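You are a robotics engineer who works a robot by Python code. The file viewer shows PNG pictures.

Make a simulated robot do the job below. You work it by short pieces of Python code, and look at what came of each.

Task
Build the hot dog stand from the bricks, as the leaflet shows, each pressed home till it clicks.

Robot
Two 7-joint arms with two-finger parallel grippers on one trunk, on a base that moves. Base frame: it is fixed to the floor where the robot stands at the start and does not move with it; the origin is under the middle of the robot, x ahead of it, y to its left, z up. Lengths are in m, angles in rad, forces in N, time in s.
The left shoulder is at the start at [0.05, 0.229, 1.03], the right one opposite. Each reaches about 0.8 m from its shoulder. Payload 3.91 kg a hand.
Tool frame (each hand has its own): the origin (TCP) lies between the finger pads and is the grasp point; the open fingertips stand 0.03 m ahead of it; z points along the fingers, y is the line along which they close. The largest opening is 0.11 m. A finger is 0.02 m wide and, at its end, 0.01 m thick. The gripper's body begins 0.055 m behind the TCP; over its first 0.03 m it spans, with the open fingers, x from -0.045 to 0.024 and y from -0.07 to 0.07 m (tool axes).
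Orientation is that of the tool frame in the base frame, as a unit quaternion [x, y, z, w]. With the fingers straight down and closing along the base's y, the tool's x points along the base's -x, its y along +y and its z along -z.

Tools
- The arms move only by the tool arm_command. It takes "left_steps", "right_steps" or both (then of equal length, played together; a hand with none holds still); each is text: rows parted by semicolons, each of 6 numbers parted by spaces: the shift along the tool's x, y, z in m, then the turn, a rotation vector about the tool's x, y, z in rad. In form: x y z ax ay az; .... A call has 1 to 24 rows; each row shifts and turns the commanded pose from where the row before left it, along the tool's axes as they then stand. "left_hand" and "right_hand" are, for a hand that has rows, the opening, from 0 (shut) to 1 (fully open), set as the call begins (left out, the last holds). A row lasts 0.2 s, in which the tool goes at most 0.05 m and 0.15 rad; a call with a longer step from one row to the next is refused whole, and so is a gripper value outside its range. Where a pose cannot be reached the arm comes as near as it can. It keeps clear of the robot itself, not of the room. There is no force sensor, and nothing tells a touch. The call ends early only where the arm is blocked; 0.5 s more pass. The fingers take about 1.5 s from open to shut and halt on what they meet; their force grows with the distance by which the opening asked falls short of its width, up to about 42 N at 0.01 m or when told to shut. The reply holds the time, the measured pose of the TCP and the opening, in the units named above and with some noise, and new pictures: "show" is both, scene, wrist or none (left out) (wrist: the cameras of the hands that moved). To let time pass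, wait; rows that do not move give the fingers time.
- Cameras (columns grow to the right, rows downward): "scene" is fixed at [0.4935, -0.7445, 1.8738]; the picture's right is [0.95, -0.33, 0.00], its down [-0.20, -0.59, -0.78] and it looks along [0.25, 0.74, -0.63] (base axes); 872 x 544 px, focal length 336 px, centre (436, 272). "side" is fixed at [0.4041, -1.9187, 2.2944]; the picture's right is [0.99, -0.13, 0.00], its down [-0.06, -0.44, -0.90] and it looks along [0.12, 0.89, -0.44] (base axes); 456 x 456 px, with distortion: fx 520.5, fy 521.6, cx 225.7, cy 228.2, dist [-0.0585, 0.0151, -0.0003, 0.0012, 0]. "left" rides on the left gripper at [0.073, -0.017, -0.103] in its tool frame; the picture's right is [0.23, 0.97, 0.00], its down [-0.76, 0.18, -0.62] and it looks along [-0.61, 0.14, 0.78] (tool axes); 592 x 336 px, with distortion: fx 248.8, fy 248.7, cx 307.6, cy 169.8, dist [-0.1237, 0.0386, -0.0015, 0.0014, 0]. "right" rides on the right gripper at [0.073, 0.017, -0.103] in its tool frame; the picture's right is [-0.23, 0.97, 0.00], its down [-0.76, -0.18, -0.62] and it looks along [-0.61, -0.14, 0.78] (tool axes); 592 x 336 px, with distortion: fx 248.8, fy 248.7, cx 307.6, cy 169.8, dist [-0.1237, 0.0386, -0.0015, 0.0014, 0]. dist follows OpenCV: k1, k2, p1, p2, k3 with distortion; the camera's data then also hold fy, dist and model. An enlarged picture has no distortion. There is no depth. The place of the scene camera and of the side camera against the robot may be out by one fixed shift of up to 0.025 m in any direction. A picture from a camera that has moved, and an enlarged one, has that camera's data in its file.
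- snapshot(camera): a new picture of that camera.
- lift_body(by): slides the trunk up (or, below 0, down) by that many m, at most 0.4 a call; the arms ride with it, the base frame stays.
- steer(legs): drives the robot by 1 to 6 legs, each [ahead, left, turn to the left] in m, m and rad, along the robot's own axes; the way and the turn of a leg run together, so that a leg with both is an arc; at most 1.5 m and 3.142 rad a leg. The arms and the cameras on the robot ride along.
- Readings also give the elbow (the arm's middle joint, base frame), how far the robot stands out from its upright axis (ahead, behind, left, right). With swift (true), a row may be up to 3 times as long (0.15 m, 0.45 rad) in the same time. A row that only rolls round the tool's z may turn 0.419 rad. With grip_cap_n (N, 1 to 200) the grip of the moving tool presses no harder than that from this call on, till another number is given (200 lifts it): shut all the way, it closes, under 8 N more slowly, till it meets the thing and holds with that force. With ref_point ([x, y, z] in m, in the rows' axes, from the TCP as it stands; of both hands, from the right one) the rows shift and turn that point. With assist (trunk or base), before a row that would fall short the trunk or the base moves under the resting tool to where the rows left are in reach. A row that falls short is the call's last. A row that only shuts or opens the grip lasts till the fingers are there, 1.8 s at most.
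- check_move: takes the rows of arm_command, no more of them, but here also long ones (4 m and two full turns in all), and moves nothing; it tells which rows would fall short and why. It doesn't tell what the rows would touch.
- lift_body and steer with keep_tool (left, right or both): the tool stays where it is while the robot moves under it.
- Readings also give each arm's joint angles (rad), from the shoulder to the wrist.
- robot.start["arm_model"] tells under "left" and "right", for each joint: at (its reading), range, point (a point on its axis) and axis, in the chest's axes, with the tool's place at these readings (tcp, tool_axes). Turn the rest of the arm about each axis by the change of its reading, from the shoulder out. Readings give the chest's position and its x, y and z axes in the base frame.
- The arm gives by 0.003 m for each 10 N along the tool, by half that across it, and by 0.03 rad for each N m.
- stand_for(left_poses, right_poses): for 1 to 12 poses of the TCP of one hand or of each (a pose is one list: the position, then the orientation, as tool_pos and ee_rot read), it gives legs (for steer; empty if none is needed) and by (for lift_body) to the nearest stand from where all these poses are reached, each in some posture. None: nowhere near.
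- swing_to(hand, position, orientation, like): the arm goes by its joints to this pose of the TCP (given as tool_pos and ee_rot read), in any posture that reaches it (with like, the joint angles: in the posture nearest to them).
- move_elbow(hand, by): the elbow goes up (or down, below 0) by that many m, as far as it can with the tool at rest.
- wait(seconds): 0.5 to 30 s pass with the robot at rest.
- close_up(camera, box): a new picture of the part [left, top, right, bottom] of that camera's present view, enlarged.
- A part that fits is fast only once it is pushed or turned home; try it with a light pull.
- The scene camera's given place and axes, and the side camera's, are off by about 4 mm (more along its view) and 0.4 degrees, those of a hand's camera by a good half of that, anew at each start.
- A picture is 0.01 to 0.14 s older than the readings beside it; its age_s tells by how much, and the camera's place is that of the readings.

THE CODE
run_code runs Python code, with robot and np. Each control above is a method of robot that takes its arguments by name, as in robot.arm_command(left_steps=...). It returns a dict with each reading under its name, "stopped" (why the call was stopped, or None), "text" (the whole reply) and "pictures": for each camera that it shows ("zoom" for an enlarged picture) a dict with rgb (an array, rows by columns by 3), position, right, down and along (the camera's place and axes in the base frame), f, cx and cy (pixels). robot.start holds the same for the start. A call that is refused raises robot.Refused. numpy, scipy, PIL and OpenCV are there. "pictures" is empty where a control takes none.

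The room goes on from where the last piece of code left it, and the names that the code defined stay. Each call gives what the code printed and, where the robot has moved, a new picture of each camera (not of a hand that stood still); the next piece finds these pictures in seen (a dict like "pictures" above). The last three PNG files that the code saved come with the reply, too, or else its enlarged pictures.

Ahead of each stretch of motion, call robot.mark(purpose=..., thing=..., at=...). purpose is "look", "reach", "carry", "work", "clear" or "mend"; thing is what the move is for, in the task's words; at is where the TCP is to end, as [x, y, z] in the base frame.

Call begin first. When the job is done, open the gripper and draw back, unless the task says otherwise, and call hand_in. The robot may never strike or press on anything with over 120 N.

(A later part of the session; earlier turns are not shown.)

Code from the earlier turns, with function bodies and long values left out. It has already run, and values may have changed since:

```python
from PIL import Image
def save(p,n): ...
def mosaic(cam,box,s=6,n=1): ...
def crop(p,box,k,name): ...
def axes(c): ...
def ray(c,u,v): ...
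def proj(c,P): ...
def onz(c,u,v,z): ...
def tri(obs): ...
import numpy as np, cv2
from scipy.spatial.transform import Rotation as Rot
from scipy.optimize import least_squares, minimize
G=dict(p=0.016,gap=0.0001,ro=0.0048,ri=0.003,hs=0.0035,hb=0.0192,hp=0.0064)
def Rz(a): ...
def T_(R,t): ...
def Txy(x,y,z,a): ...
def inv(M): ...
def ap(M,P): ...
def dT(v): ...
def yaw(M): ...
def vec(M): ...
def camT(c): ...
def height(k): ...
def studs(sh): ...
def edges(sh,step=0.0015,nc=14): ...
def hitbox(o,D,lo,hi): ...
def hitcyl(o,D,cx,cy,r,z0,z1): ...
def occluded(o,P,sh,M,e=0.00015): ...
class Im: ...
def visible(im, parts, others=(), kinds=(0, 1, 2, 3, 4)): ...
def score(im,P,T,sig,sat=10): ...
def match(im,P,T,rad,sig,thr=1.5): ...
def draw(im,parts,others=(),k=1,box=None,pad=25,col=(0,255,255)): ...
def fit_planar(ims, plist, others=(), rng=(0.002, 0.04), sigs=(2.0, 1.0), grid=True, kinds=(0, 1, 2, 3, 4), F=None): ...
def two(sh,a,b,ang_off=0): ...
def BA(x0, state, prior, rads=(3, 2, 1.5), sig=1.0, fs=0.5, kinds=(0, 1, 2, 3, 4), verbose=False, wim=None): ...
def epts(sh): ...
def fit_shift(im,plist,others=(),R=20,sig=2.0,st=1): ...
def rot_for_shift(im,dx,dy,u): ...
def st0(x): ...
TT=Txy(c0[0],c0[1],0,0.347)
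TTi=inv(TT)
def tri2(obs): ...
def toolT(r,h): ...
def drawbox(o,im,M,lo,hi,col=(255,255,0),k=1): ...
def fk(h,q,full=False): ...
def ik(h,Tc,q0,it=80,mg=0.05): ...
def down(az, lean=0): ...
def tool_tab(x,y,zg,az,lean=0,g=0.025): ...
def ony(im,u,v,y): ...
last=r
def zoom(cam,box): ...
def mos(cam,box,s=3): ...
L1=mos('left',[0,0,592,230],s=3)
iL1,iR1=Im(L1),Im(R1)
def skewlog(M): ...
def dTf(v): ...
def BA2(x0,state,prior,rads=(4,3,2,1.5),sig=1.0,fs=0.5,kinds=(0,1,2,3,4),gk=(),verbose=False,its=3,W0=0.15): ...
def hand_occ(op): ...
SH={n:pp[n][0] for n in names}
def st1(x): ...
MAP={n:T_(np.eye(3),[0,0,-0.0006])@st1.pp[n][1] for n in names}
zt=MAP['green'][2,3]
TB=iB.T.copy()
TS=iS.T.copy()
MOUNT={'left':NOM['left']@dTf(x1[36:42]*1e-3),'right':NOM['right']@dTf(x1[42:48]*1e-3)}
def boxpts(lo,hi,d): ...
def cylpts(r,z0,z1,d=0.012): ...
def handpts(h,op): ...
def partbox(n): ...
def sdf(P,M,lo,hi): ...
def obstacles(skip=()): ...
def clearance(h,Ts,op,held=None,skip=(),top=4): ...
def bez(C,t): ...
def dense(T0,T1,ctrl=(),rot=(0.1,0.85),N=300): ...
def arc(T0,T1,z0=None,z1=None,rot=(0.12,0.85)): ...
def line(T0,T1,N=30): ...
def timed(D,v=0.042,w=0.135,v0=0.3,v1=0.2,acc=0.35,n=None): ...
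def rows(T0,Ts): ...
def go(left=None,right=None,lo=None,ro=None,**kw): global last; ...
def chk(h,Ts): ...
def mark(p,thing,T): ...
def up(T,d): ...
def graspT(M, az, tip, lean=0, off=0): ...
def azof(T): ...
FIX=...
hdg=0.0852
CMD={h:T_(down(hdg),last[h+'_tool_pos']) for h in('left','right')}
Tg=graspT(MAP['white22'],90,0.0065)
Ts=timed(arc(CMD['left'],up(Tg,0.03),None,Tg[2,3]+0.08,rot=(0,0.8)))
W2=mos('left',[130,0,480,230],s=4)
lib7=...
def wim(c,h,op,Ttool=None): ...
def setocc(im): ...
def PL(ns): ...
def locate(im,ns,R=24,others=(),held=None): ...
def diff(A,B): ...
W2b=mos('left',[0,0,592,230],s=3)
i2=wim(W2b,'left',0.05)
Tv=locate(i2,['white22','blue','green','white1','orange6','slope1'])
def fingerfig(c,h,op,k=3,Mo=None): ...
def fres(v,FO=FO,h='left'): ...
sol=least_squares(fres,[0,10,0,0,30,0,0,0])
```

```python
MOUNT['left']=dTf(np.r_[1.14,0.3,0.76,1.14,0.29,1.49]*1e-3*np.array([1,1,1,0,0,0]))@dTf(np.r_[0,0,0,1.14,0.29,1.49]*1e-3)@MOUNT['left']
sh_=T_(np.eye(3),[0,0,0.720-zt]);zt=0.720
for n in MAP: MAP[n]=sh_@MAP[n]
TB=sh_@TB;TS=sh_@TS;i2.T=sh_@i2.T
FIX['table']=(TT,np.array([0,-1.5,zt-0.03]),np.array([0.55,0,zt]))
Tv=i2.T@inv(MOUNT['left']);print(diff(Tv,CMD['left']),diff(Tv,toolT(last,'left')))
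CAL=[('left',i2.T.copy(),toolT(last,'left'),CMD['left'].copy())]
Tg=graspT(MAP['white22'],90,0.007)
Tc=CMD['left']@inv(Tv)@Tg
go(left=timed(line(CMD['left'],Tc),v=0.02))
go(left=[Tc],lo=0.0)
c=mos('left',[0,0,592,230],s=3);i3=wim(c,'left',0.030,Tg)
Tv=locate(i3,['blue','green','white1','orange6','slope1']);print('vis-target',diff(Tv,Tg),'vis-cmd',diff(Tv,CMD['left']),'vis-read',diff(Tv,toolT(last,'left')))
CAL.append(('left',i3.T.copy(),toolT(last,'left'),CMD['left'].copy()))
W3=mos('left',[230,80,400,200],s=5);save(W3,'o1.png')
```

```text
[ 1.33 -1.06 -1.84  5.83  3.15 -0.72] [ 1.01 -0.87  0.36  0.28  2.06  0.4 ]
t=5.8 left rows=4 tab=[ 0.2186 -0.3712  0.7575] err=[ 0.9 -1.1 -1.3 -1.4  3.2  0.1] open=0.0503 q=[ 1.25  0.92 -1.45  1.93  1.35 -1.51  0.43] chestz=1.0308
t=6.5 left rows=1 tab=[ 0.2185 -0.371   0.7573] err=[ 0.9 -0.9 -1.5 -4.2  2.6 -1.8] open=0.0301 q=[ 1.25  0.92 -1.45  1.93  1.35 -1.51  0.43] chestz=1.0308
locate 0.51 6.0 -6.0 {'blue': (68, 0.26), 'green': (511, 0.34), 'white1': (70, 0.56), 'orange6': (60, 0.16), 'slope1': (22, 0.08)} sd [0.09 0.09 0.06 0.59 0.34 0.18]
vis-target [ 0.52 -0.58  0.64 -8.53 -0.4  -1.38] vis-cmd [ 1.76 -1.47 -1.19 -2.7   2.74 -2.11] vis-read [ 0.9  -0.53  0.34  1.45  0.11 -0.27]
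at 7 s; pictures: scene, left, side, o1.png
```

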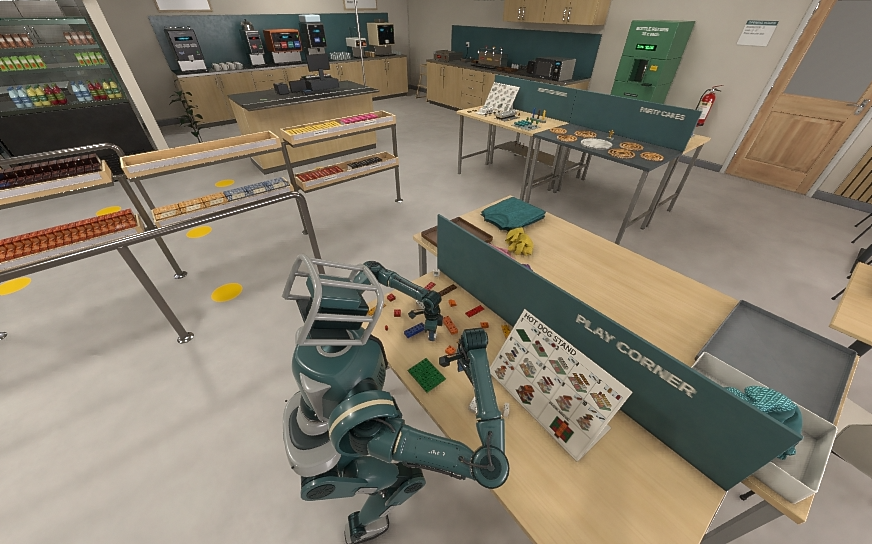

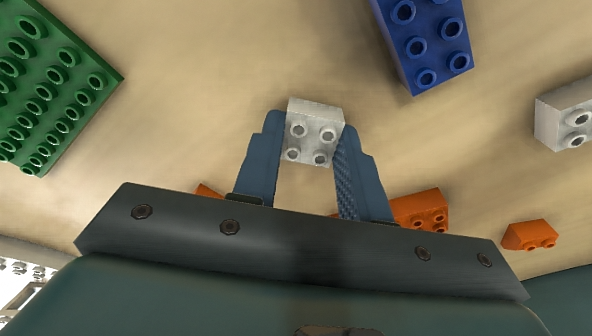

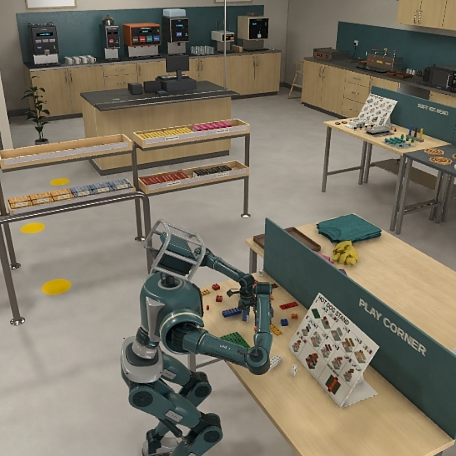

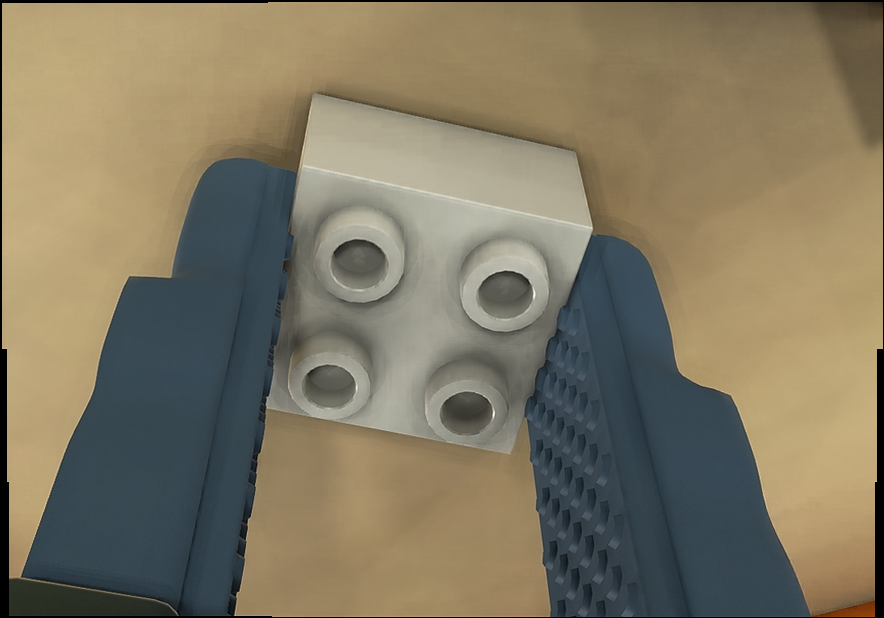

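```python
lib8=r'''
p_=0.016;hb_=0.0192;hp_=0.0064;H2=np.pi/2
SLOT={'white22':Txy(0,-2*p_,hp_,0),'redA':Txy(-2*p_,-2*p_,hp_,0),'redB':Txy(2*p_,-2*p_,hp_,0),'white2':Txy(0,2*p_,hp_,0),
 'yel1':Txy(0,2*p_,hp_+hb_,0),'yel2':Txy(0,-2*p_,hp_+hb_,0),'redR':Txy(-.5*p_,-2.5*p_,2*hp_+hb_,0),'yelR':Txy(.5*p_,-1.5*p_,2*hp_+hb_,0),
 'blue':Txy(0,2*p_,2*hp_+hb_,0),'white1':Txy(0,2*p_,2*hp_+2*hb_,0),'win1':Txy(-2.5*p_,-2*p_,2*hp_+hb_,H2),'win2':Txy(2.5*p_,-2*p_,2*hp_+hb_,H2),
 'redp1':Txy(0,2*p_,2*hp_+3*hb_,0),'redp2':Txy(0,-2*p_,2*hp_+3*hb_,0),'orange6':Txy(0,0,3*hp_+3*hb_,H2),'brown':Txy(0,0,3*hp_+4*hb_,H2),'yel3':Txy(0,0,4*hp_+4*hb_,H2),
 'orange22':Txy(0,0,5*hp_+4*hb_,0),'slope1':Txy(0,2*p_,5*hp_+4*hb_,H2),'slope2':Txy(0,-2*p_,5*hp_+4*hb_,-H2),'green':np.eye(4)}
def syms(n):
    k,nx,ny=SH[n];return [0] if k=='s' else ([0,1,2,3] if nx==ny else [0,2])
def placeT(n,Hd,az,Mg=None):
    Mg=MAP['green'] if Mg is None else Mg
    c=[Mg@SLOT[n]@Txy(0,0,0,i*H2)@inv(Hd) for i in syms(n)]
    i=int(np.argmin([abs((azof(T)-az+180)%360-180) for T in c]));SLOT[n]=SLOT[n]@Txy(0,0,0,syms(n)[i]*H2);return c[i]
def setgreen(M):
    for n in BUILT: MAP[n]=M@SLOT[n]
def fit_held(c,h,n,H0,op=0.030,gk=(),R=16):
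    im=wim(c,h,op,np.eye(4));sh=SH[n]
    v,dx,dy=fit_shift(im,[(sh,H0)],R=R,sig=2.0,st=2);d=((H0[:3,3]-im.T[:3,3])@im.T[:3,2])/im.f
    H0=T_(np.eye(3),im.T[:3,:3]@[dx*d,dy*d,0])@H0
    x,cov=BA2(np.zeros(6),lambda x:[(im,MOUNT[h],[(sh,H0@dTf(x*1e-3))],[])],lambda x:x/np.array([2,2,2,30,30,30]),rads=(6,4,3,2,1.5),gk=gk)
    Hd=H0@dTf(x*1e-3);print('held',n,round(v,2),dx,dy,BA2.stats,'pos',np.round(Hd[:3,3]*1e3,2),'zaxis',np.round(Hd[:3,2]*1e3,1),'xaxis',np.round(Hd[:3,0]*1e3,1),'sd',np.round(np.sqrt(np.diag(cov))[:6],2))
    return Hd,im
'''
open('lib8.py','w').write(lib8);exec(lib8)
BUILT=['green']
H0=inv(Tv)@MAP['white22'];print(H0[:3,3]*1e3,H0[:3,2]*1e3)
Gb=dict(G)
Hd,im=fit_held(W3,'left','white22',H0,gk=('hs','ri','ro','gap','zb'));print(G)
Image.fromarray(draw(im,[(SH['white22'],Hd)],k=2)).save('o1.png')
G.update(Gb)
Hd,im=fit_held(W3,'left','white22',H0)
print('part vs map',diff(Tv@Hd,MAP['white22']))
Tp=placeT('white22',Hd,-90);print(azof(Tp),ap(TTi,Tp[:3,3]))
Ts=timed(arc(CMD['left'],up(Tp,0.009),0.80,0.80));print(len(Ts),clearance('left',Ts[1:],0.03,('white22',Hd),top=6));chk('left',Ts+[Tp])
```

```text
[ 1.0282  0.2006 37.6379] [  -6.609    -5.4129 -999.9635]
held white22 0.59 -4.0 0.0 {(0, 0): (204, 0.2)} pos [ 0.52 -0.2  37.81] zaxis [    0.2    -2.8 -1000. ] xaxis [    1.  -1000.      2.8] sd [0.15 0.41 0.59 6.11 5.61 4.46]
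{'p': 0.016, 'gap': 0.00022158798809223282, 'ro': 0.004608402203628866, 'ri': 0.00296193912542709, 'hs': 0.004293076093804347, 'hb': 0.0192, 'hp': 0.0064, 'zb': 0.0003862794449369586}
held white22 0.59 -4.0 0.0 {(0, 0): (161, 0.27)} pos [ 0.93 -0.23 37.21] zaxis [   -1.5    -8.5 -1000. ] xaxis [   -2.2 -1000.      8.5] sd [0.13 0.15 0.26 4.83 6.21 5.41]
part vs map [-0.25 -0.35  0.43 -1.7  -5.68  0.86]
-89.89690138791846 [ 0.0513 -0.5068  0.7636]
9 [(('held', 'green'), (4.5, 7)), (('finger', 'green'), (11.4, 7)), (('held', 'table'), (15.4, 7)), (('finger', 'table'), (22.4, 7)), (('held', 'blue'), (51.3, 0)), (('finger', 'blue'), (52.4, 0))]
every row is in reach
at 7 s; pictures: scene, side, o1.png
```

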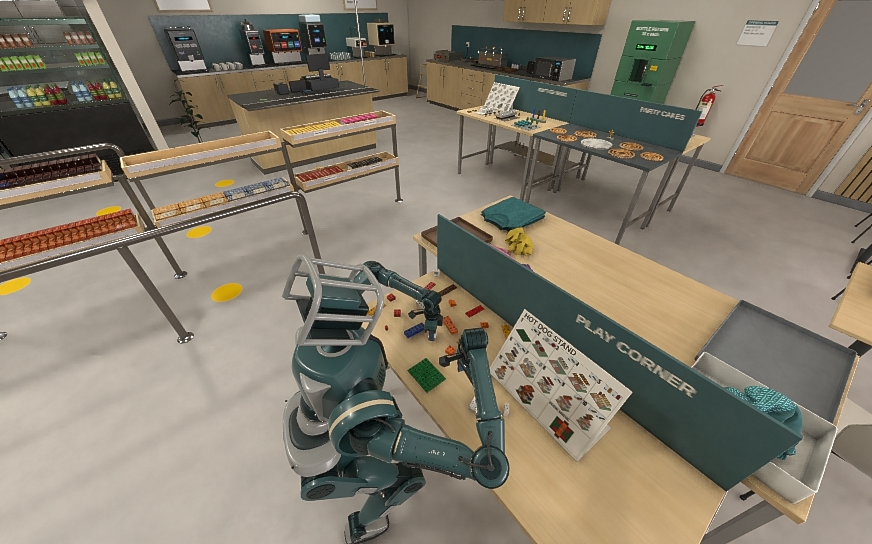

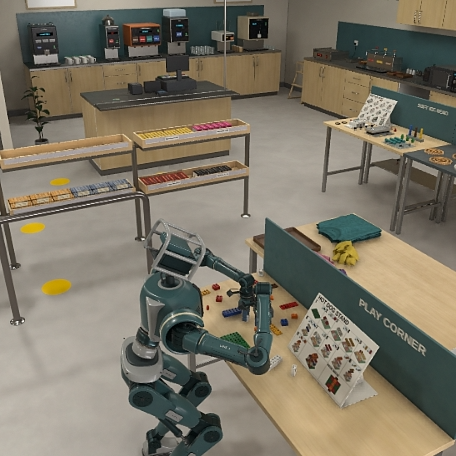

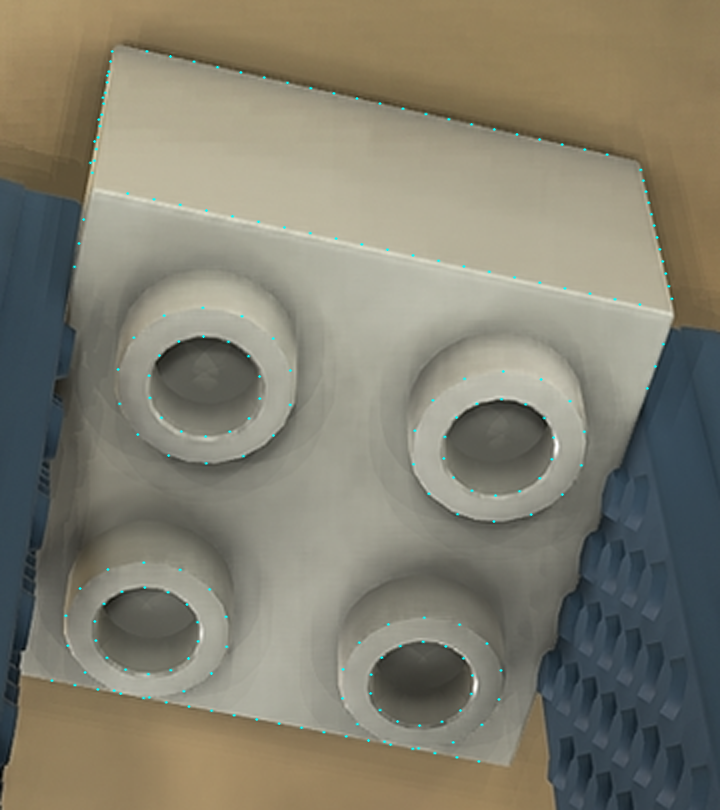

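```python
G.update(ri=0.00295,ro=0.00461,hs=0.0043,gap=0.00022,zb=0.0004)
lib9=r'''
def near_names(im,excl):
    return [n for n in MAP if n not in excl and im.inside(im.pr(MAP[n][:3,3]),-40)[0] and (MAP[n][:3,3]-im.T[:3,3])@im.T[:3,2]>0.05]
def see(h,n,Hd,Tguess,op=0.030,lift=False,s=3,box=(0,0,592,235),R=20,upd=True,pic='o1.png',hs=(1,1,1.5,25,25,25),gk=(),gs=(3,3,0.02,0.2,0.2,30),c=None):
    # camera, stand and held piece from one hand picture
    c=mos(h,box,s) if c is None else c
    im=wim(c,h,op,Tguess);Mg=MAP['green'].copy();oth=near_names(im,BUILT+[n])
    Hc=inv(MOUNT[h])@Hd if n else None
    ho=[(SH[n],im.T@Hc)] if n else []
    pl=PL(BUILT);v,dx,dy=fit_shift(im,pl,ho,R=R,sig=2.0,st=2)
    P,*_=visible(im,pl,ho);d=np.mean((P-im.T[:3,3])@im.T[:3,2])/im.f
    im.T=T_(np.eye(3),-im.T[:3,:3]@[dx*d,dy*d,0])@im.T;T0=im.T.copy();setocc(im)
    if n:
        v2,ex,ey=fit_shift(im,[(SH[n],T0@Hc)],R=10,sig=2.0,st=1);d=Hc[2,3]/im.f;Hc=T_(np.eye(3),[ex*d,ey*d,0])@Hc
    else: v2=ex=ey=0
    if lift: gs=(3,3,4,30,30,30)
    def stt(x,O=True):
        Tc=T0@dTf(x[:6]*1e-3);g=Mg@dTf(x[6:12]*1e-3)
        return [(im,Tc,[(SH[b],g@SLOT[b]) for b in BUILT]+([(SH[n],Tc@Hc@dTf(x[12:18]*1e-3))] if n else [])+(PL(oth) if O else []),[])]
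    sg=np.r_[2,2,2,8,8,8,gs,hs]
    x,cov=BA2(np.zeros(18),lambda x:stt(x,False),lambda x:x/np.r_[2,2,2,8,8,8,[.01]*6,hs],rads=(6,4,3,2))
    x,cov=BA2(x,stt,lambda x:x/sg,rads=(6,4,3,2,1.5),gk=gk);setocc(im)
    g=Mg@dTf(x[6:12]*1e-3);Tv=im.T@inv(MOUNT[h]);nm=BUILT+([n] if n else [])+oth
    print('see',round(v,2),dx,dy,round(v2,2),ex,ey,{nm[b]:s for (a,b),s in BA2.stats.items()})
    print(' stand moved',np.round(x[6:12],2),'sd',np.round(np.sqrt(np.diag(cov))[6:12],2),'| vis-cmd',diff(Tv,CMD[h]),'vis-read',diff(Tv,toolT(last,h)))
    if upd and not lift: setgreen(Txy(*g[:2,3],zt,yaw(g)))
    Hn=None
    if n:
        Hn=MOUNT[h]@Hc@dTf(x[12:18]*1e-3);e=inv(g@SLOT[n])@Tv@Hn
        ew=diff(Tv@Hn,g@SLOT[n]);print(' slip in hand',np.round(vec(inv(Hd)@Hn)*1e3,2),'| PIECE-SEAT (table axes)',ew);see.e=ew
    if pic:
        pl=stt(x,False)[0][2];Image.fromarray(draw(im,pl)).save(pic)
    see.im=im;see.g=g;see.c=c
    return Tv,Hn
'''
open('lib9.py','w').write(lib9);exec(lib9)
Hd,im=fit_held(W3,'left','white22',H0)
Tp=placeT('white22',Hd,-90)
ERR=np.array([0.001,-0.0005,-0.0013])
def cmdfor(T,e): return T_(np.eye(3),-TT[:3,:3]@e)@T
Th=up(Tp,0.009);Ts=timed(arc(CMD['left'],cmdfor(Th,ERR),0.80,0.80))
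mark('carry','white 2x2 brick',Tp)
go(left=Ts)
Tv,Hd=see('left','white22',Hd,Th)
CAL.append(('left',see.im.T.copy(),toolT(last,'left'),CMD['left'].copy()))
save(see.c,'o2.png')
```

```text
held white22 0.62 -4.0 2.0 {(0, 0): (204, 0.2)} pos [ 0.52 -0.2  37.82] zaxis [    0.4    -2.8 -1000. ] xaxis [    1.  -1000.      2.8] sd [0.12 0.14 0.23 3.88 5.5  4.44]
t=8.8 left rows=9 tab=[ 0.0504 -0.5056  0.7742] err=[ 0.3  0.4 -0.3 -1.   1.6  0.6] open=0.0301 q=[ 1.28  0.45 -1.54  2.2   1.3  -1.64  0.44] chestz=1.0289
see 0.64 0.0 -2.0 0.71 0.0 1.0 {'green': (1101, 0.21), 'white22': (189, 0.2), 'yel2': (248, 0.21), 'orange22': (207, 0.22)}
 stand moved [-0.06 -0.16  0.    0.02 -0.01  1.55] sd [0.15 0.12 0.02 0.2  0.2  0.92] | vis-cmd [ 0.8  -1.03 -0.33  3.01  0.53  2.94] vis-read [ 0.47 -1.44 -0.01  4.02 -1.07  2.34]
 slip in hand [-0.03 -0.08  0.22 -0.64  0.64  2.73] | PIECE-SEAT (table axes) [-0.03 -0.34 10.19  3.66 -0.09  4.11]
at 9 s; pictures: scene, left, side, o1.png, o2.png
```

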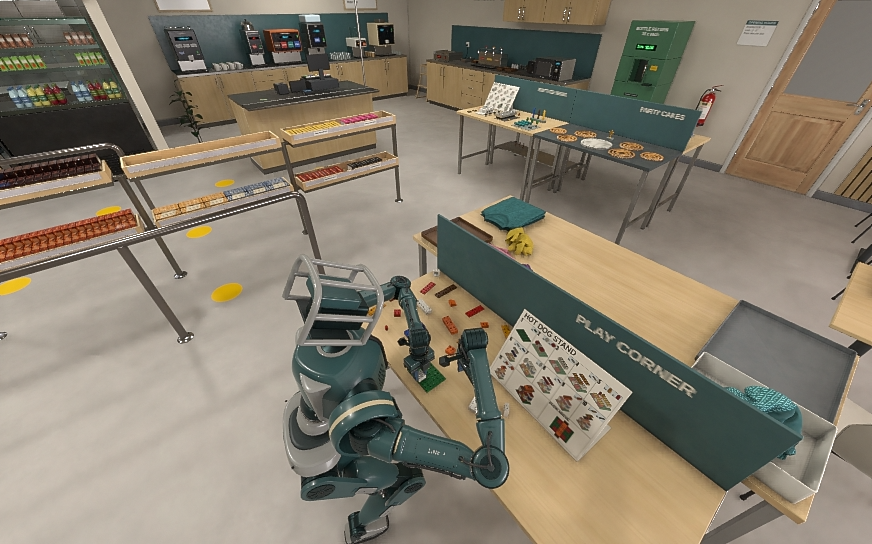

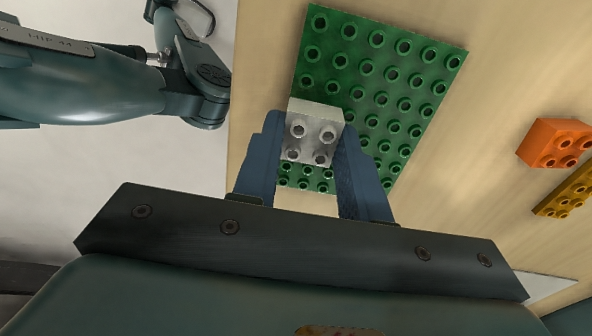

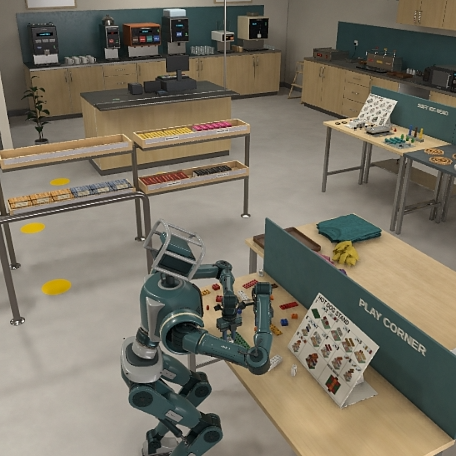

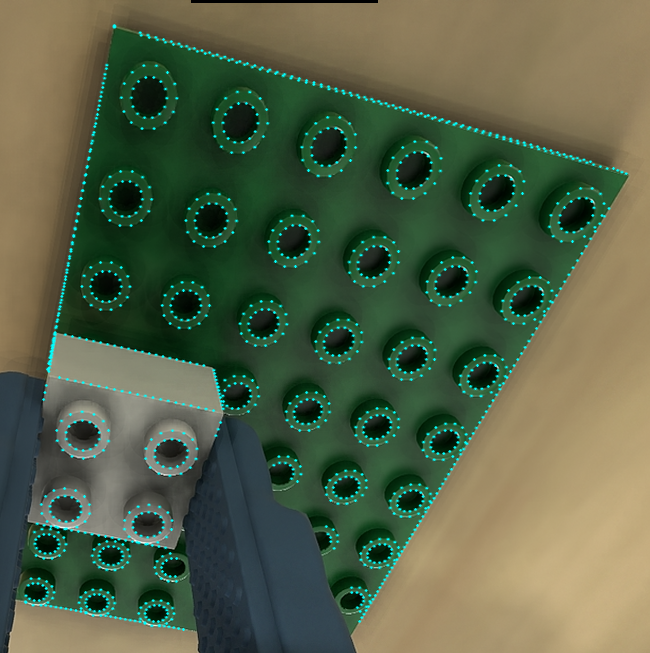

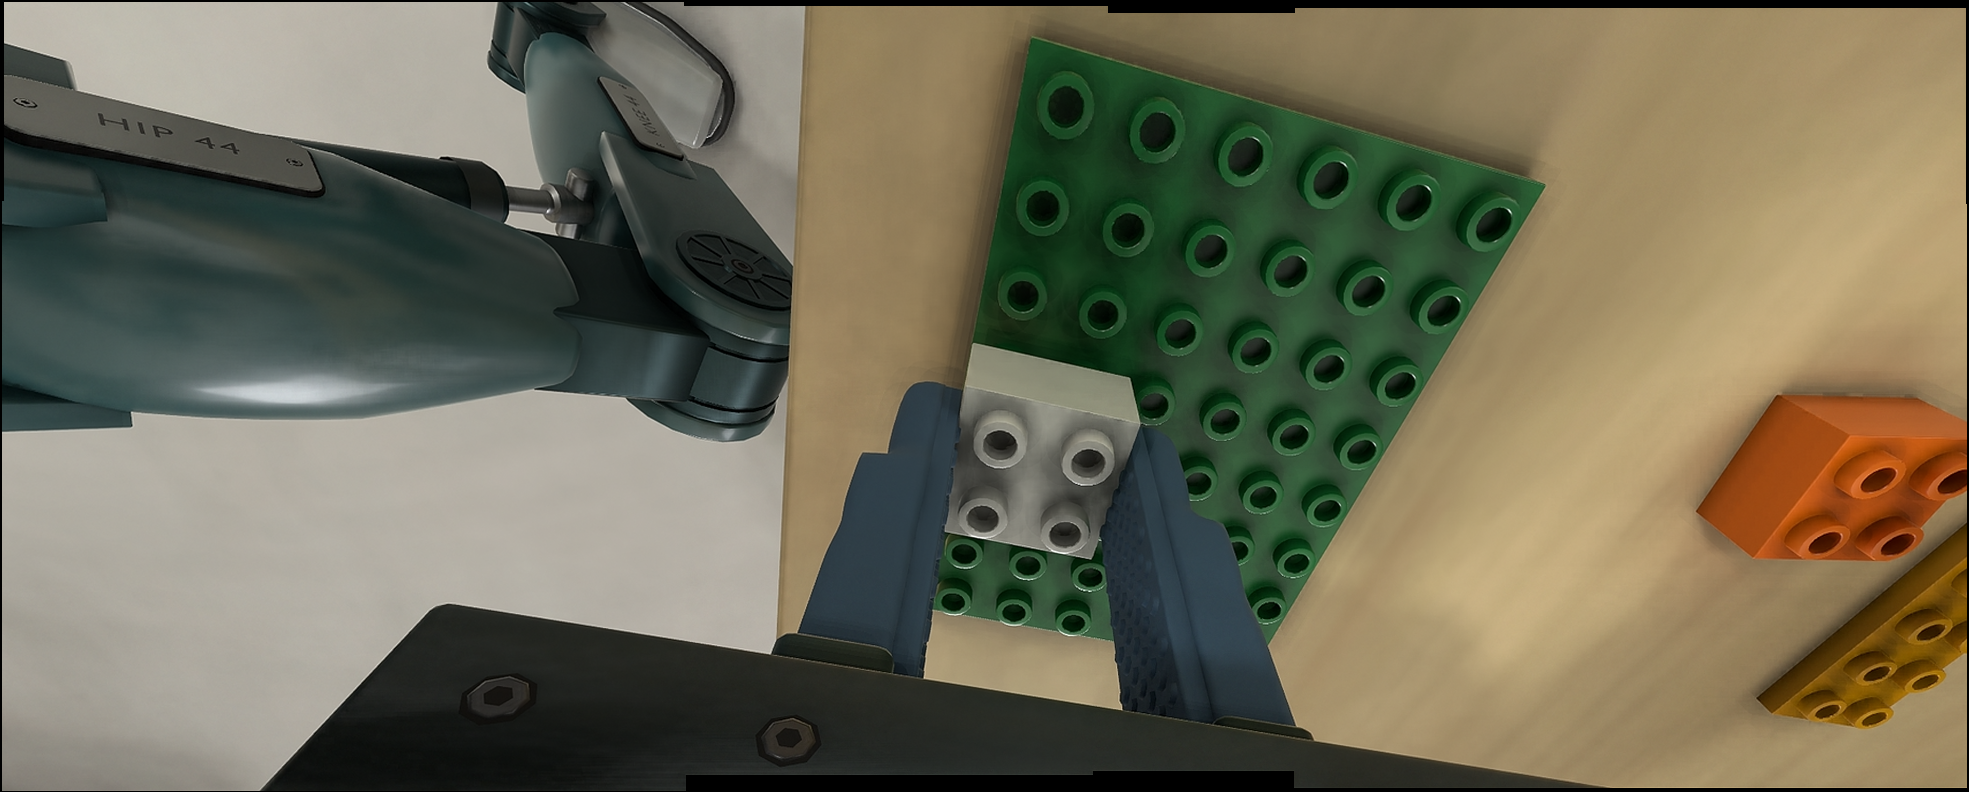

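```python
save(zoom('left',[460,220,592,336]),'o2.png')
def seatcmd(h,n,Tv,Hd,rotgain=0.5):
    # commanded pose that would put the piece on its seat
    cur=Tv@Hd;goal=MAP['green']@SLOT[n]
    rv=Rot.from_matrix(goal[:3,:3]@cur[:3,:3].T).as_rotvec();m=np.linalg.norm(rv)
    rv=rv*(rotgain if m<0.012 else 1.0)
    R=Rot.from_rotvec(rv).as_matrix();D=T_(R,goal[:3,3]-R@cur[:3,3])
    return D@CMD[h]
Tc=seatcmd('left','white22',Tv,Hd)
mark('work','white 2x2 brick',Tp)
go(left=[up(Tc,0.006),up(Tc,0.003),up(Tc,0.0)])
Tv,Hd=see('left','white22',Hd,Tp)
```

```text
t=9.7 left rows=3 tab=[ 0.0498 -0.5062  0.7658] err=[-0.2 -0.6  1.5  2.  -0.1  2.6] open=0.0301 q=[ 1.27  0.45 -1.56  2.2   1.28 -1.63  0.43] chestz=1.0291
see 0.54 -2.0 -6.0 0.7 0.0 1.0 {'green': (1106, 0.21), 'white22': (192, 0.17), 'yel2': (225, 0.25), 'orange22': (191, 0.24)}
 stand moved [-0.29  0.33  0.    0.02 -0.01  0.58] sd [0.15 0.12 0.02 0.2  0.2  0.94] | vis-cmd [ 0.97 -0.83  2.61  4.81 -1.54  4.64] vis-read [ 1.21 -0.18  1.14  2.84 -1.45  1.99]
 slip in hand [ 0.03 -0.01  0.02  0.23 -1.05  0.18] | PIECE-SEAT (table axes) [-0.12  0.01  2.96  3.4  -1.05  3.36]
at 10 s; pictures: scene, left, side, o2.png, o1.png
```

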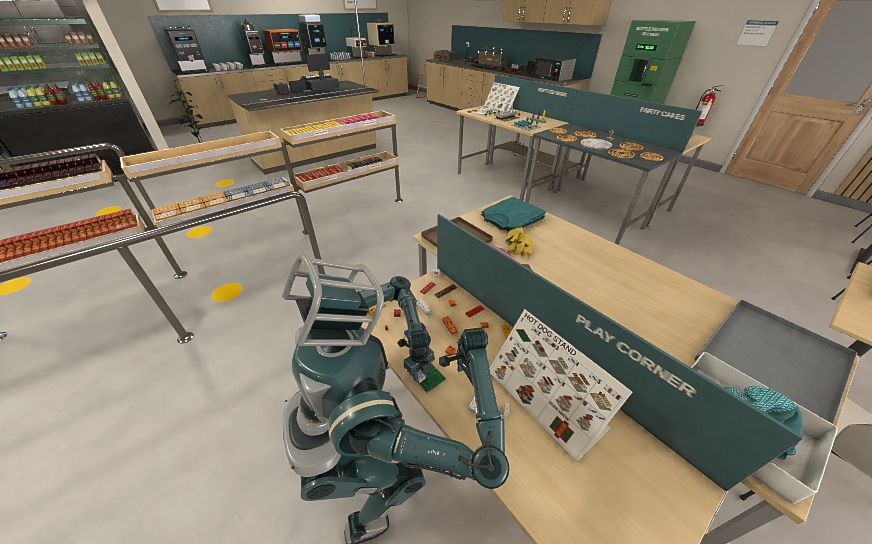

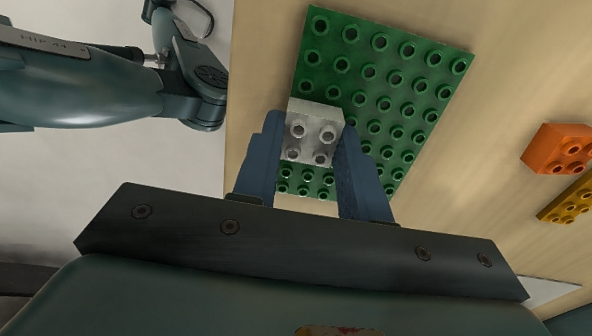

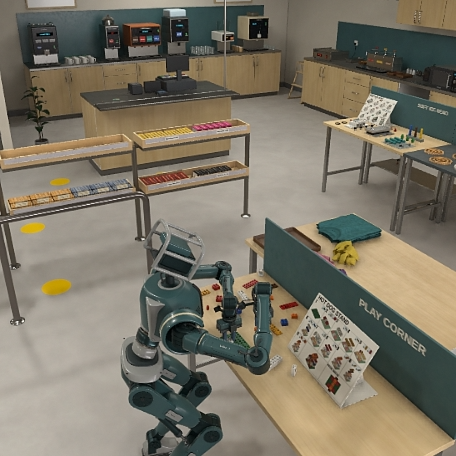

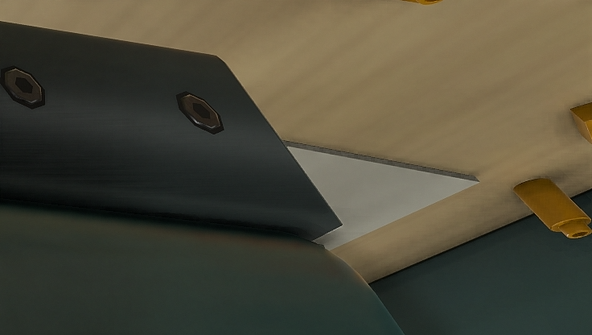

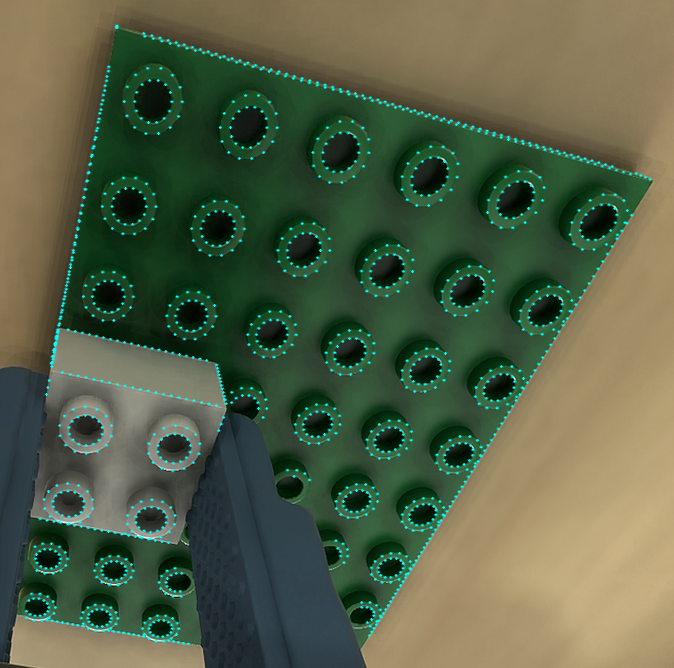

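```python
zy=zoom('left',[493,262,592,318]);izy=Im(zy,see.im.T.copy());save(zy,'o2.png')
go(left=[up(Tc,-0.002),up(Tc,-0.004),up(Tc,-0.006)])
Tv,Hd=see('left','white22',Hd,up(Tp,0.001))
```

```text
t=10.4 left rows=3 tab=[ 0.05   -0.505   0.7644] err=[-0.   0.5  6.1 -0.8  0.4  2.6] open=0.0301 q=[ 1.26  0.45 -1.56  2.2   1.27 -1.63  0.43] chestz=1.0282
see 0.64 0.0 4.0 0.69 0.0 1.0 {'green': (1126, 0.2), 'white22': (194, 0.19), 'yel2': (206, 0.24), 'orange22': (184, 0.23)}
 stand moved [-0.02 -0.02  0.    0.03 -0.01 -0.23] sd [0.16 0.12 0.02 0.2  0.2  0.94] | vis-cmd [ 0.97 -0.73  5.99  2.9  -0.77  4.08] vis-read [ 1.   -1.28 -0.09  3.73 -1.16  1.43]
 slip in hand [-0.02  0.02 -0.04  0.14  0.43  0.28] | PIECE-SEAT (table axes) [-0.11 -0.02  0.3   1.35 -0.7   3.31]
at 10 s; pictures: scene, side, o2.png, o1.png
```

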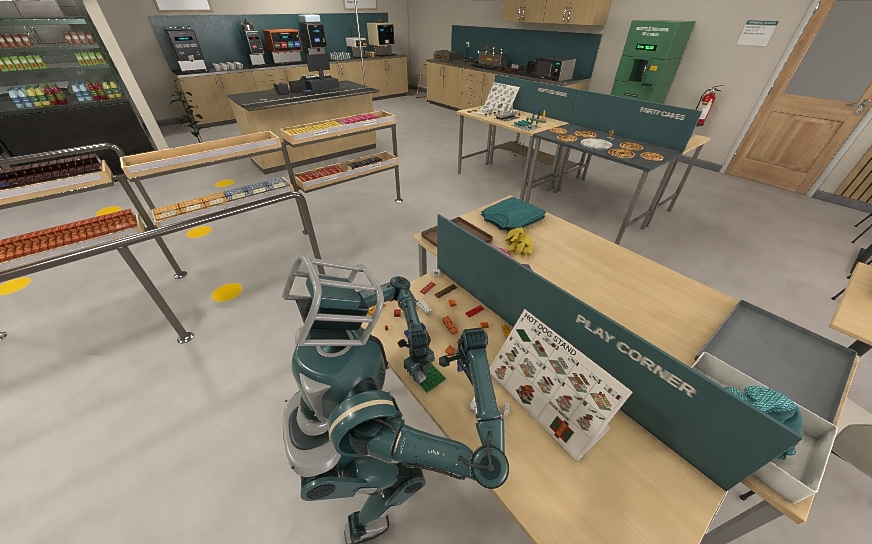

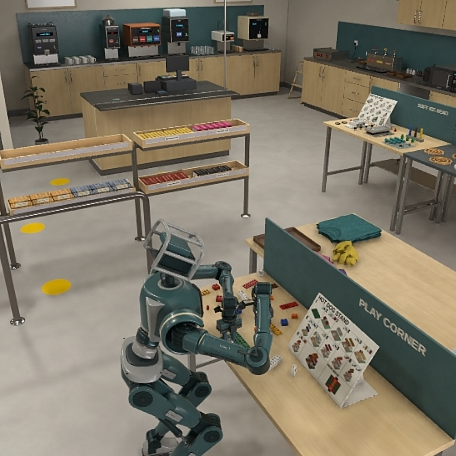

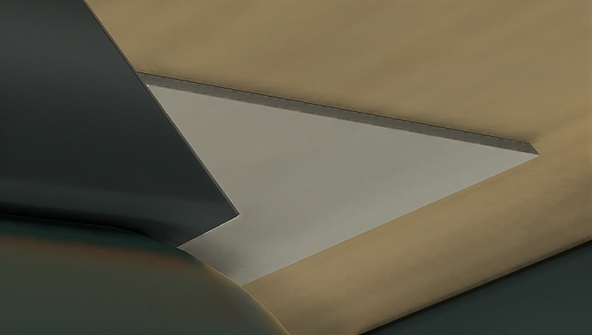

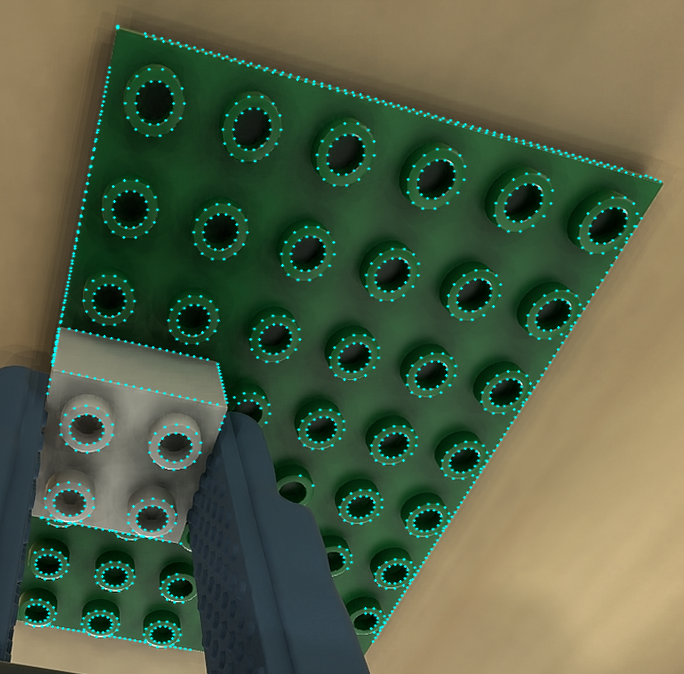

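```python
go(left=[up(Tc,-0.009)])
Tv,Hd=see('left','white22',Hd,Tp,pic=None)
go(left=[up(Tc,-0.004),up(Tc,0.0),up(Tc,0.0025)])
Tv,Hd=see('left','white22',Hd,up(Tp,0.002),lift=True)
```

```text
t=10.8 left rows=1 tab=[ 0.05   -0.505   0.7643] err=[-0.   0.5  9.  -0.8  0.4  2.6] open=0.0301 q=[ 1.26  0.45 -1.56  2.2   1.27 -1.62  0.43] chestz=1.0282
see 0.65 0.0 2.0 0.69 0.0 1.0 {'green': (1133, 0.2), 'white22': (190, 0.18), 'yel2': (204, 0.24), 'orange22': (183, 0.25)}
 stand moved [ 0.04  0.01  0.    0.03 -0.01  0.21] sd [0.16 0.12 0.02 0.2  0.2  0.94] | vis-cmd [ 1.   -0.75  8.93  1.79 -0.39  4.01] vis-read [ 1.03 -1.29 -0.05  2.61 -0.78  1.36]
 slip in hand [ 0.   -0.   -0.   -0.06 -0.02 -0.2 ] | PIECE-SEAT (table axes) [-0.11 -0.03  0.24  0.3  -0.3   2.83]
t=11.7 left rows=3 tab=[ 0.0501 -0.5059  0.7655] err=[ 0.1 -0.3 -1.3  3.6  1.1  2.6] open=0.0301 q=[ 1.26  0.45 -1.56  2.2   1.28 -1.63  0.43] chestz=1.0285
see 0.61 2.0 6.0 0.69 0.0 0.0 {'green': (1166, 0.21), 'white22': (197, 0.18), 'yel2': (77, 0.81), 'orange22': (112, 0.55)}
 stand moved [ -1.54   0.05   0.5   -0.27   2.51 -10.06] sd [0.34 0.54 0.63 3.12 4.12 2.27] | vis-cmd [ 1.12  0.98 -2.03  4.55  1.8  -5.8 ] vis-read [ 1.05  1.32 -0.7   0.95  0.76 -8.44]
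 slip in hand [ 0.    0.01 -0.01  0.01 -0.61 -0.29] | PIECE-SEAT (table axes) [-0.11 -0.04  0.26  0.54  2.19  2.79]
at 12 s; pictures: scene, side, o1.png
```

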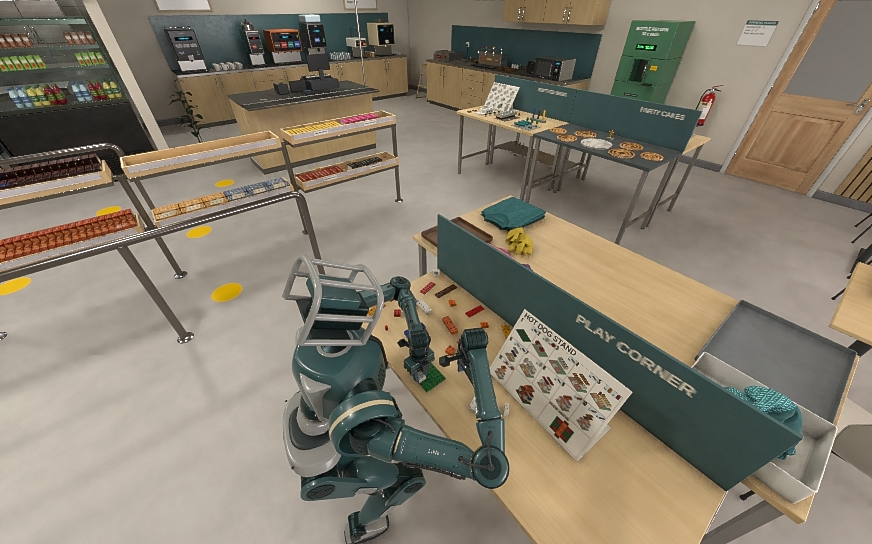

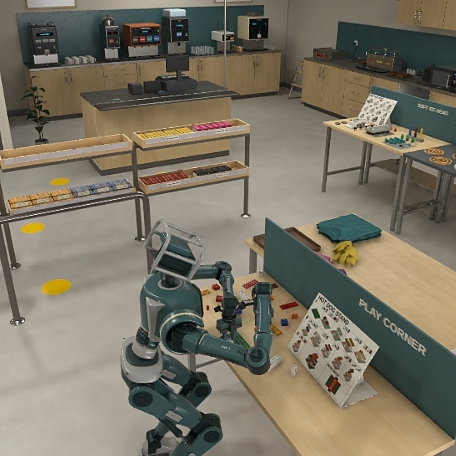

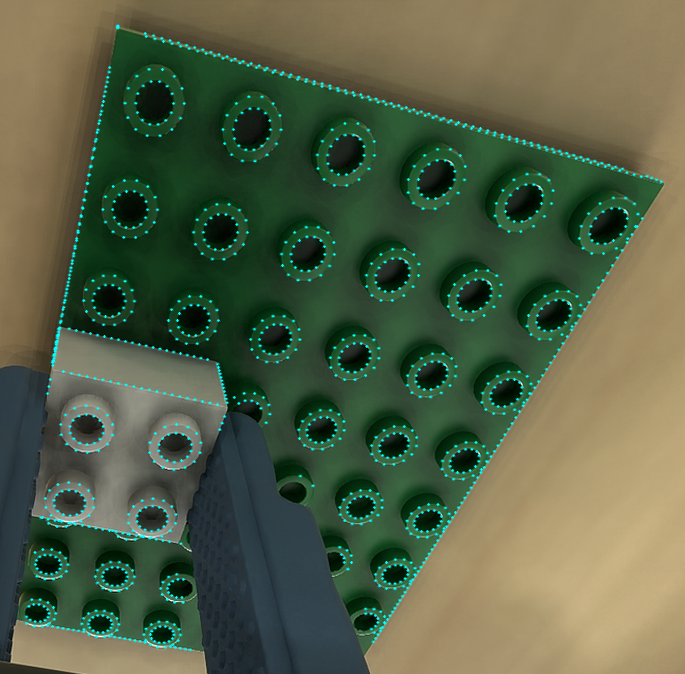

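```python
def lifted(h,c,Tguess,ns,op=0.030):
    im=wim(c,h,op,Tguess);pl=PL(ns);best=None
    for dz in np.arange(-0.002,0.0061,0.0005):
        im.T=up(Tguess,dz)@MOUNT[h];setocc(im);v,dx,dy=fit_shift(im,pl,R=2,sig=1.5,st=1)
        if best is None or v>best[0]: best=(v,dz)
    T0=up(Tguess,best[1])@MOUNT[h];im.T=T0;setocc(im)
    x,cov=BA2(np.zeros(6),lambda x:[(im,T0@dTf(x*1e-3),pl,[])],lambda x:x/np.array([1,1,1,4,4,4]),rads=(4,3,2,1.5))
    Tv=im.T@inv(MOUNT[h]);print('lift',np.round(best,4),BA2.stats,'hand vs seated',diff(Tv,Tguess),'vis-cmd',diff(Tv,CMD[h]));return Tv
Tseat=MAP['green']@SLOT['white22']@T_(np.eye(3),[0,0,0.00024])@inv(Hd)
Tv=lifted('left',see.c,Tseat,['yel2','orange22'])
zs=zoom('scene',[395,345,467,400]);save(zs,'o1.png')
zy=zoom('left',[460,220,592,336]);izy=Im(zy,Tv@MOUNT['left']);save(zy,'o2.png')
```

```text
lift [0.6303 0.0015] {(0, 0): (216, 0.24), (0, 1): (192, 0.22)} hand vs seated [-0.16  0.16  1.95  2.38  2.1   3.88] vis-cmd [ 0.94 -0.55 -0.61  3.9   1.44  5.35]
at 12 s; pictures: o1.png, o2.png
```

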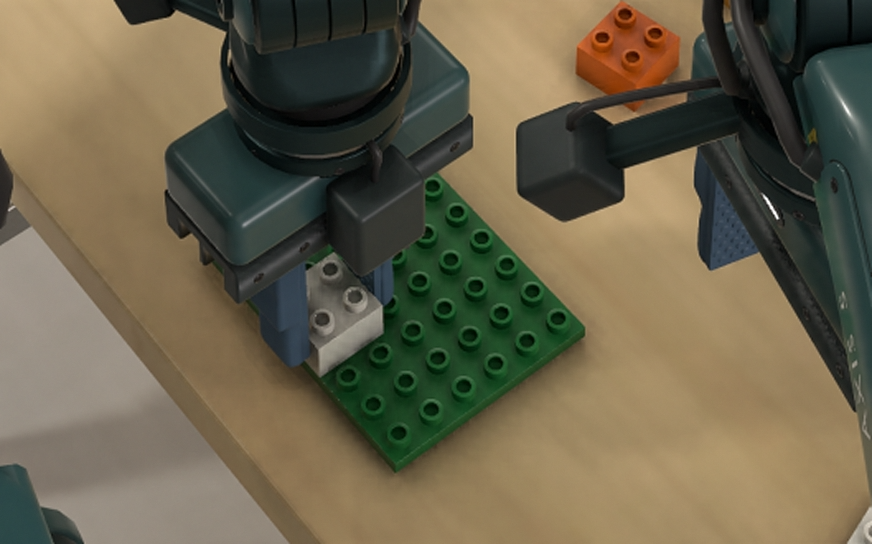

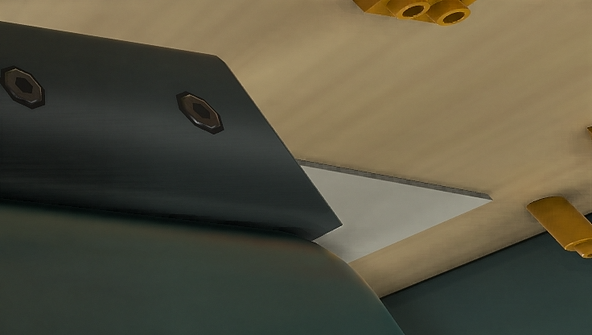

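```python
SH['yelR']=('r',1,1)
M=Txy(*izy.onz(580,243,zt+0.0192)[:2],zt,0);print(ap(TTi,M[:3,3]),ap(TTi,izy.onz(545,207,zt)))
Wm,s=fit_planar([izy],[(SH['yelR'],M)],rng=(0.006,0.001),sigs=(2,1));MAP['yelR']=Wm@M;print(s,ap(TTi,MAP['yelR'][:3,3]),'flap corner',ap(TTi,izy.onz(492,198,zt+0.003)),ap(TTi,izy.onz(305,167,zt+0.003)),ap(TTi,izy.onz(348,262,zt+0.003)))
Image.fromarray(draw(izy,[(SH['yelR'],MAP['yelR'])],k=3)).save('o1.png')
BUILT.append('white22');setgreen(MAP['green'])
off=T_(np.eye(3),TT[:3,:3]@np.array([1.0,-0.9,-0.7])*1e-3);CMD['left']=off@CMD['left'];Tc=off@Tc
for n in MAP:
    if n not in BUILT: m=TTi@MAP[n];print(f'{n:9s}',m[:3,3],round(np.degrees(yaw(m)),1))
def gaz(n,az):
    y=np.degrees(yaw(TTi@MAP[n]));return az-y
def grasp_for(n,az,tip,k=None,**kw):
    # nearest square-on looking direction to az (table frame)
    y=np.degrees(yaw(TTi@MAP[n]));st=k or (90 if SH[n][1]==SH[n][2] and SH[n][0]!='s' else 180)
    return graspT(MAP[n],round((az-y)/st)*st,tip,**kw)
Tg=grasp_for('redB',-50,0.007);print(azof(Tg))
T0=up(Tc,0.0);Ts=timed(arc(T0,Tg,0.83,0.83));print(len(Ts),clearance('left',Ts,0.05,top=6))
chk('left',[T0]+Ts)
```

```text
[ 0.5091 -0.6573  0.72  ] [ 0.5181 -0.6615  0.72  ]
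0.6038987956563575 [ 0.512 -0.657  0.72 ] flap corner [ 0.4738 -0.6556  0.723 ] [ 0.3621 -0.6521  0.723 ] [ 0.4716 -0.7377  0.723 ]
blue      [ 0.1799 -0.294   0.72  ] -3.7
white1    [ 0.3003 -0.1993  0.72  ] -95.6
white2    [ 0.1625 -0.715   0.72  ] -162.1
orange6   [ 0.3217 -0.3693  0.72  ] -103.7
yel1      [ 0.1183 -0.0644  0.72  ] 8.3
yel2      [ 0.3024 -0.5029  0.72  ] -88.1
redp1     [ 0.4039 -0.0978  0.72  ] 14.4
redp2     [ 0.4768 -0.3712  0.72  ] -3.9
brown     [ 0.4618 -0.1749  0.72  ] 0.3
redA      [ 0.2126 -0.0475  0.72  ] -84.6
redB      [ 0.1771 -0.1566  0.72  ] -37.2
orange22  [ 0.2299 -0.4791  0.72  ] 12.2
blue22    [ 0.3701 -0.4894  0.72  ] -110.1
win1      [ 0.5038 -0.0439  0.72  ] -46.5
win2      [ 0.2101 -0.8079  0.72  ] 40.8
slope1    [ 0.4269 -0.2665  0.72  ] -21.7
slope2    [ 0.4489 -0.4631  0.72  ] 57.1
redR      [ 0.0875 -0.2035  0.72  ] -24.5
yel3      [ 0.4947 -0.5637  0.72  ] -119.9
yelR      [ 0.512 -0.657  0.72 ] -15.7
-37.18938440361876
13 [(('finger', 'table'), (7.0, 12)), (('finger', 'redB'), (8.8, 11)), (('finger', 'white22'), (9.1, 0)), (('finger', 'green'), (22.3, 0)), (('finger', 'redR'), (48.8, 12)), (('finger', 'blue'), (49.5, 7))]
every row is in reach
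at 12 s; pictures: scene, side, o1.png
```

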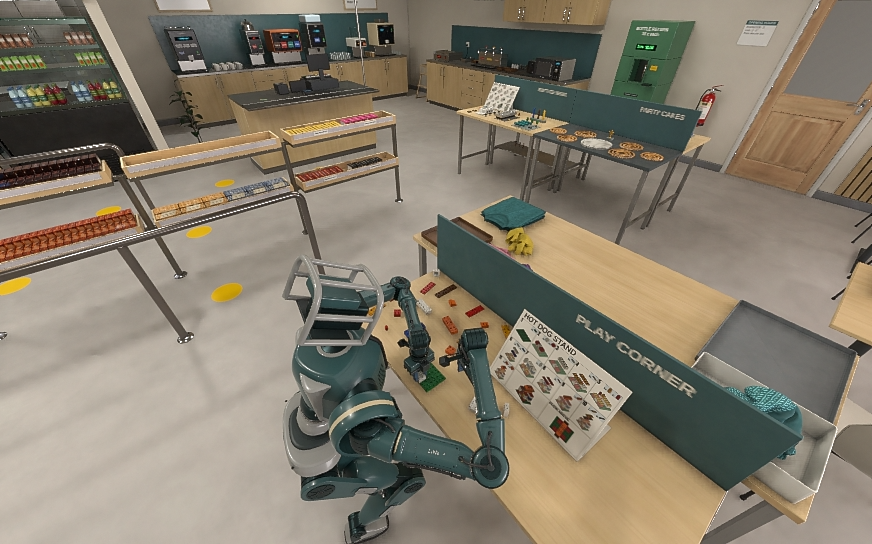

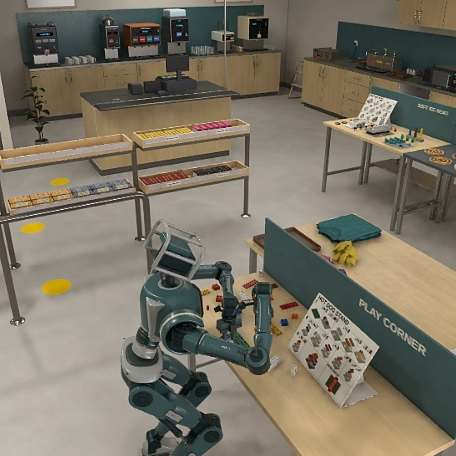

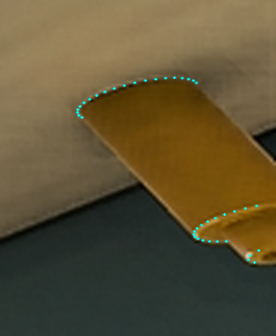

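```python
go(left=[up(Tc,0.0)])
mark('clear','white 2x2 brick',CMD['left'])
go(left=[CMD['left']],lo=0.05)
mark('reach','red 2x2 brick',Tg)
go(left=Ts)
def at_grasp(h,n,Tg,op,pic='o1.png',own=True):
    c=mos(h,(0,0,592,235),3);im=wim(c,h,op,Tg);ns=near_names(im,[] if own else [n])
    Tv=locate(im,ns,others=[] if own else PL([n]));print(' vis-target',diff(Tv,Tg),'vis-cmd',diff(Tv,CMD[h]),'vis-read',diff(Tv,toolT(last,h)))
    CAL.append((h,im.T.copy(),toolT(last,h),CMD[h].copy()))
    if pic: Image.fromarray(draw(im,PL(ns))).save(pic)
    at_grasp.im=im
    return Tv
Tv=at_grasp('left','redB',Tg,0.05)
```

```text
t=12.5 left rows=1 tab=[ 0.0486 -0.5049  0.7627] err=[-2.5  1.5 -0.9 -0.8  0.4  2.6] open=0.0301 q=[ 1.26  0.45 -1.56  2.2   1.27 -1.63  0.43] chestz=1.0287
t=13.2 left rows=1 tab=[ 0.0486 -0.5048  0.7627] err=[-2.4  1.6 -0.9 -0.8  0.4  2.6] open=0.0498 q=[ 1.26  0.45 -1.56  2.2   1.27 -1.63  0.43] chestz=1.0287
t=16.2 left rows=13 tab=[ 0.1765 -0.1575  0.7573] err=[-0.6 -0.9  0.3 -2.7 -0.8  1. ] open=0.0498 q=[ 1.11  1.6  -1.41  2.08  1.44 -1.31  0.12] chestz=1.0309
locate 0.59 4.0 -4.0 {'blue': (156, 0.22), 'redA': (220, 0.31), 'redB': (217, 0.39), 'redR': (71, 0.34)} sd [0.09 0.15 0.04 1.04 0.44 0.23]
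 vis-target [ 0.38 -0.76  0.14 -2.11  4.62  3.17] vis-cmd [ 0.38 -0.76  0.14 -2.11  4.62  3.17] vis-read [ 0.99  0.14 -0.16  0.59  5.43  2.12]
at 16 s; pictures: scene, left, side, o1.png
```

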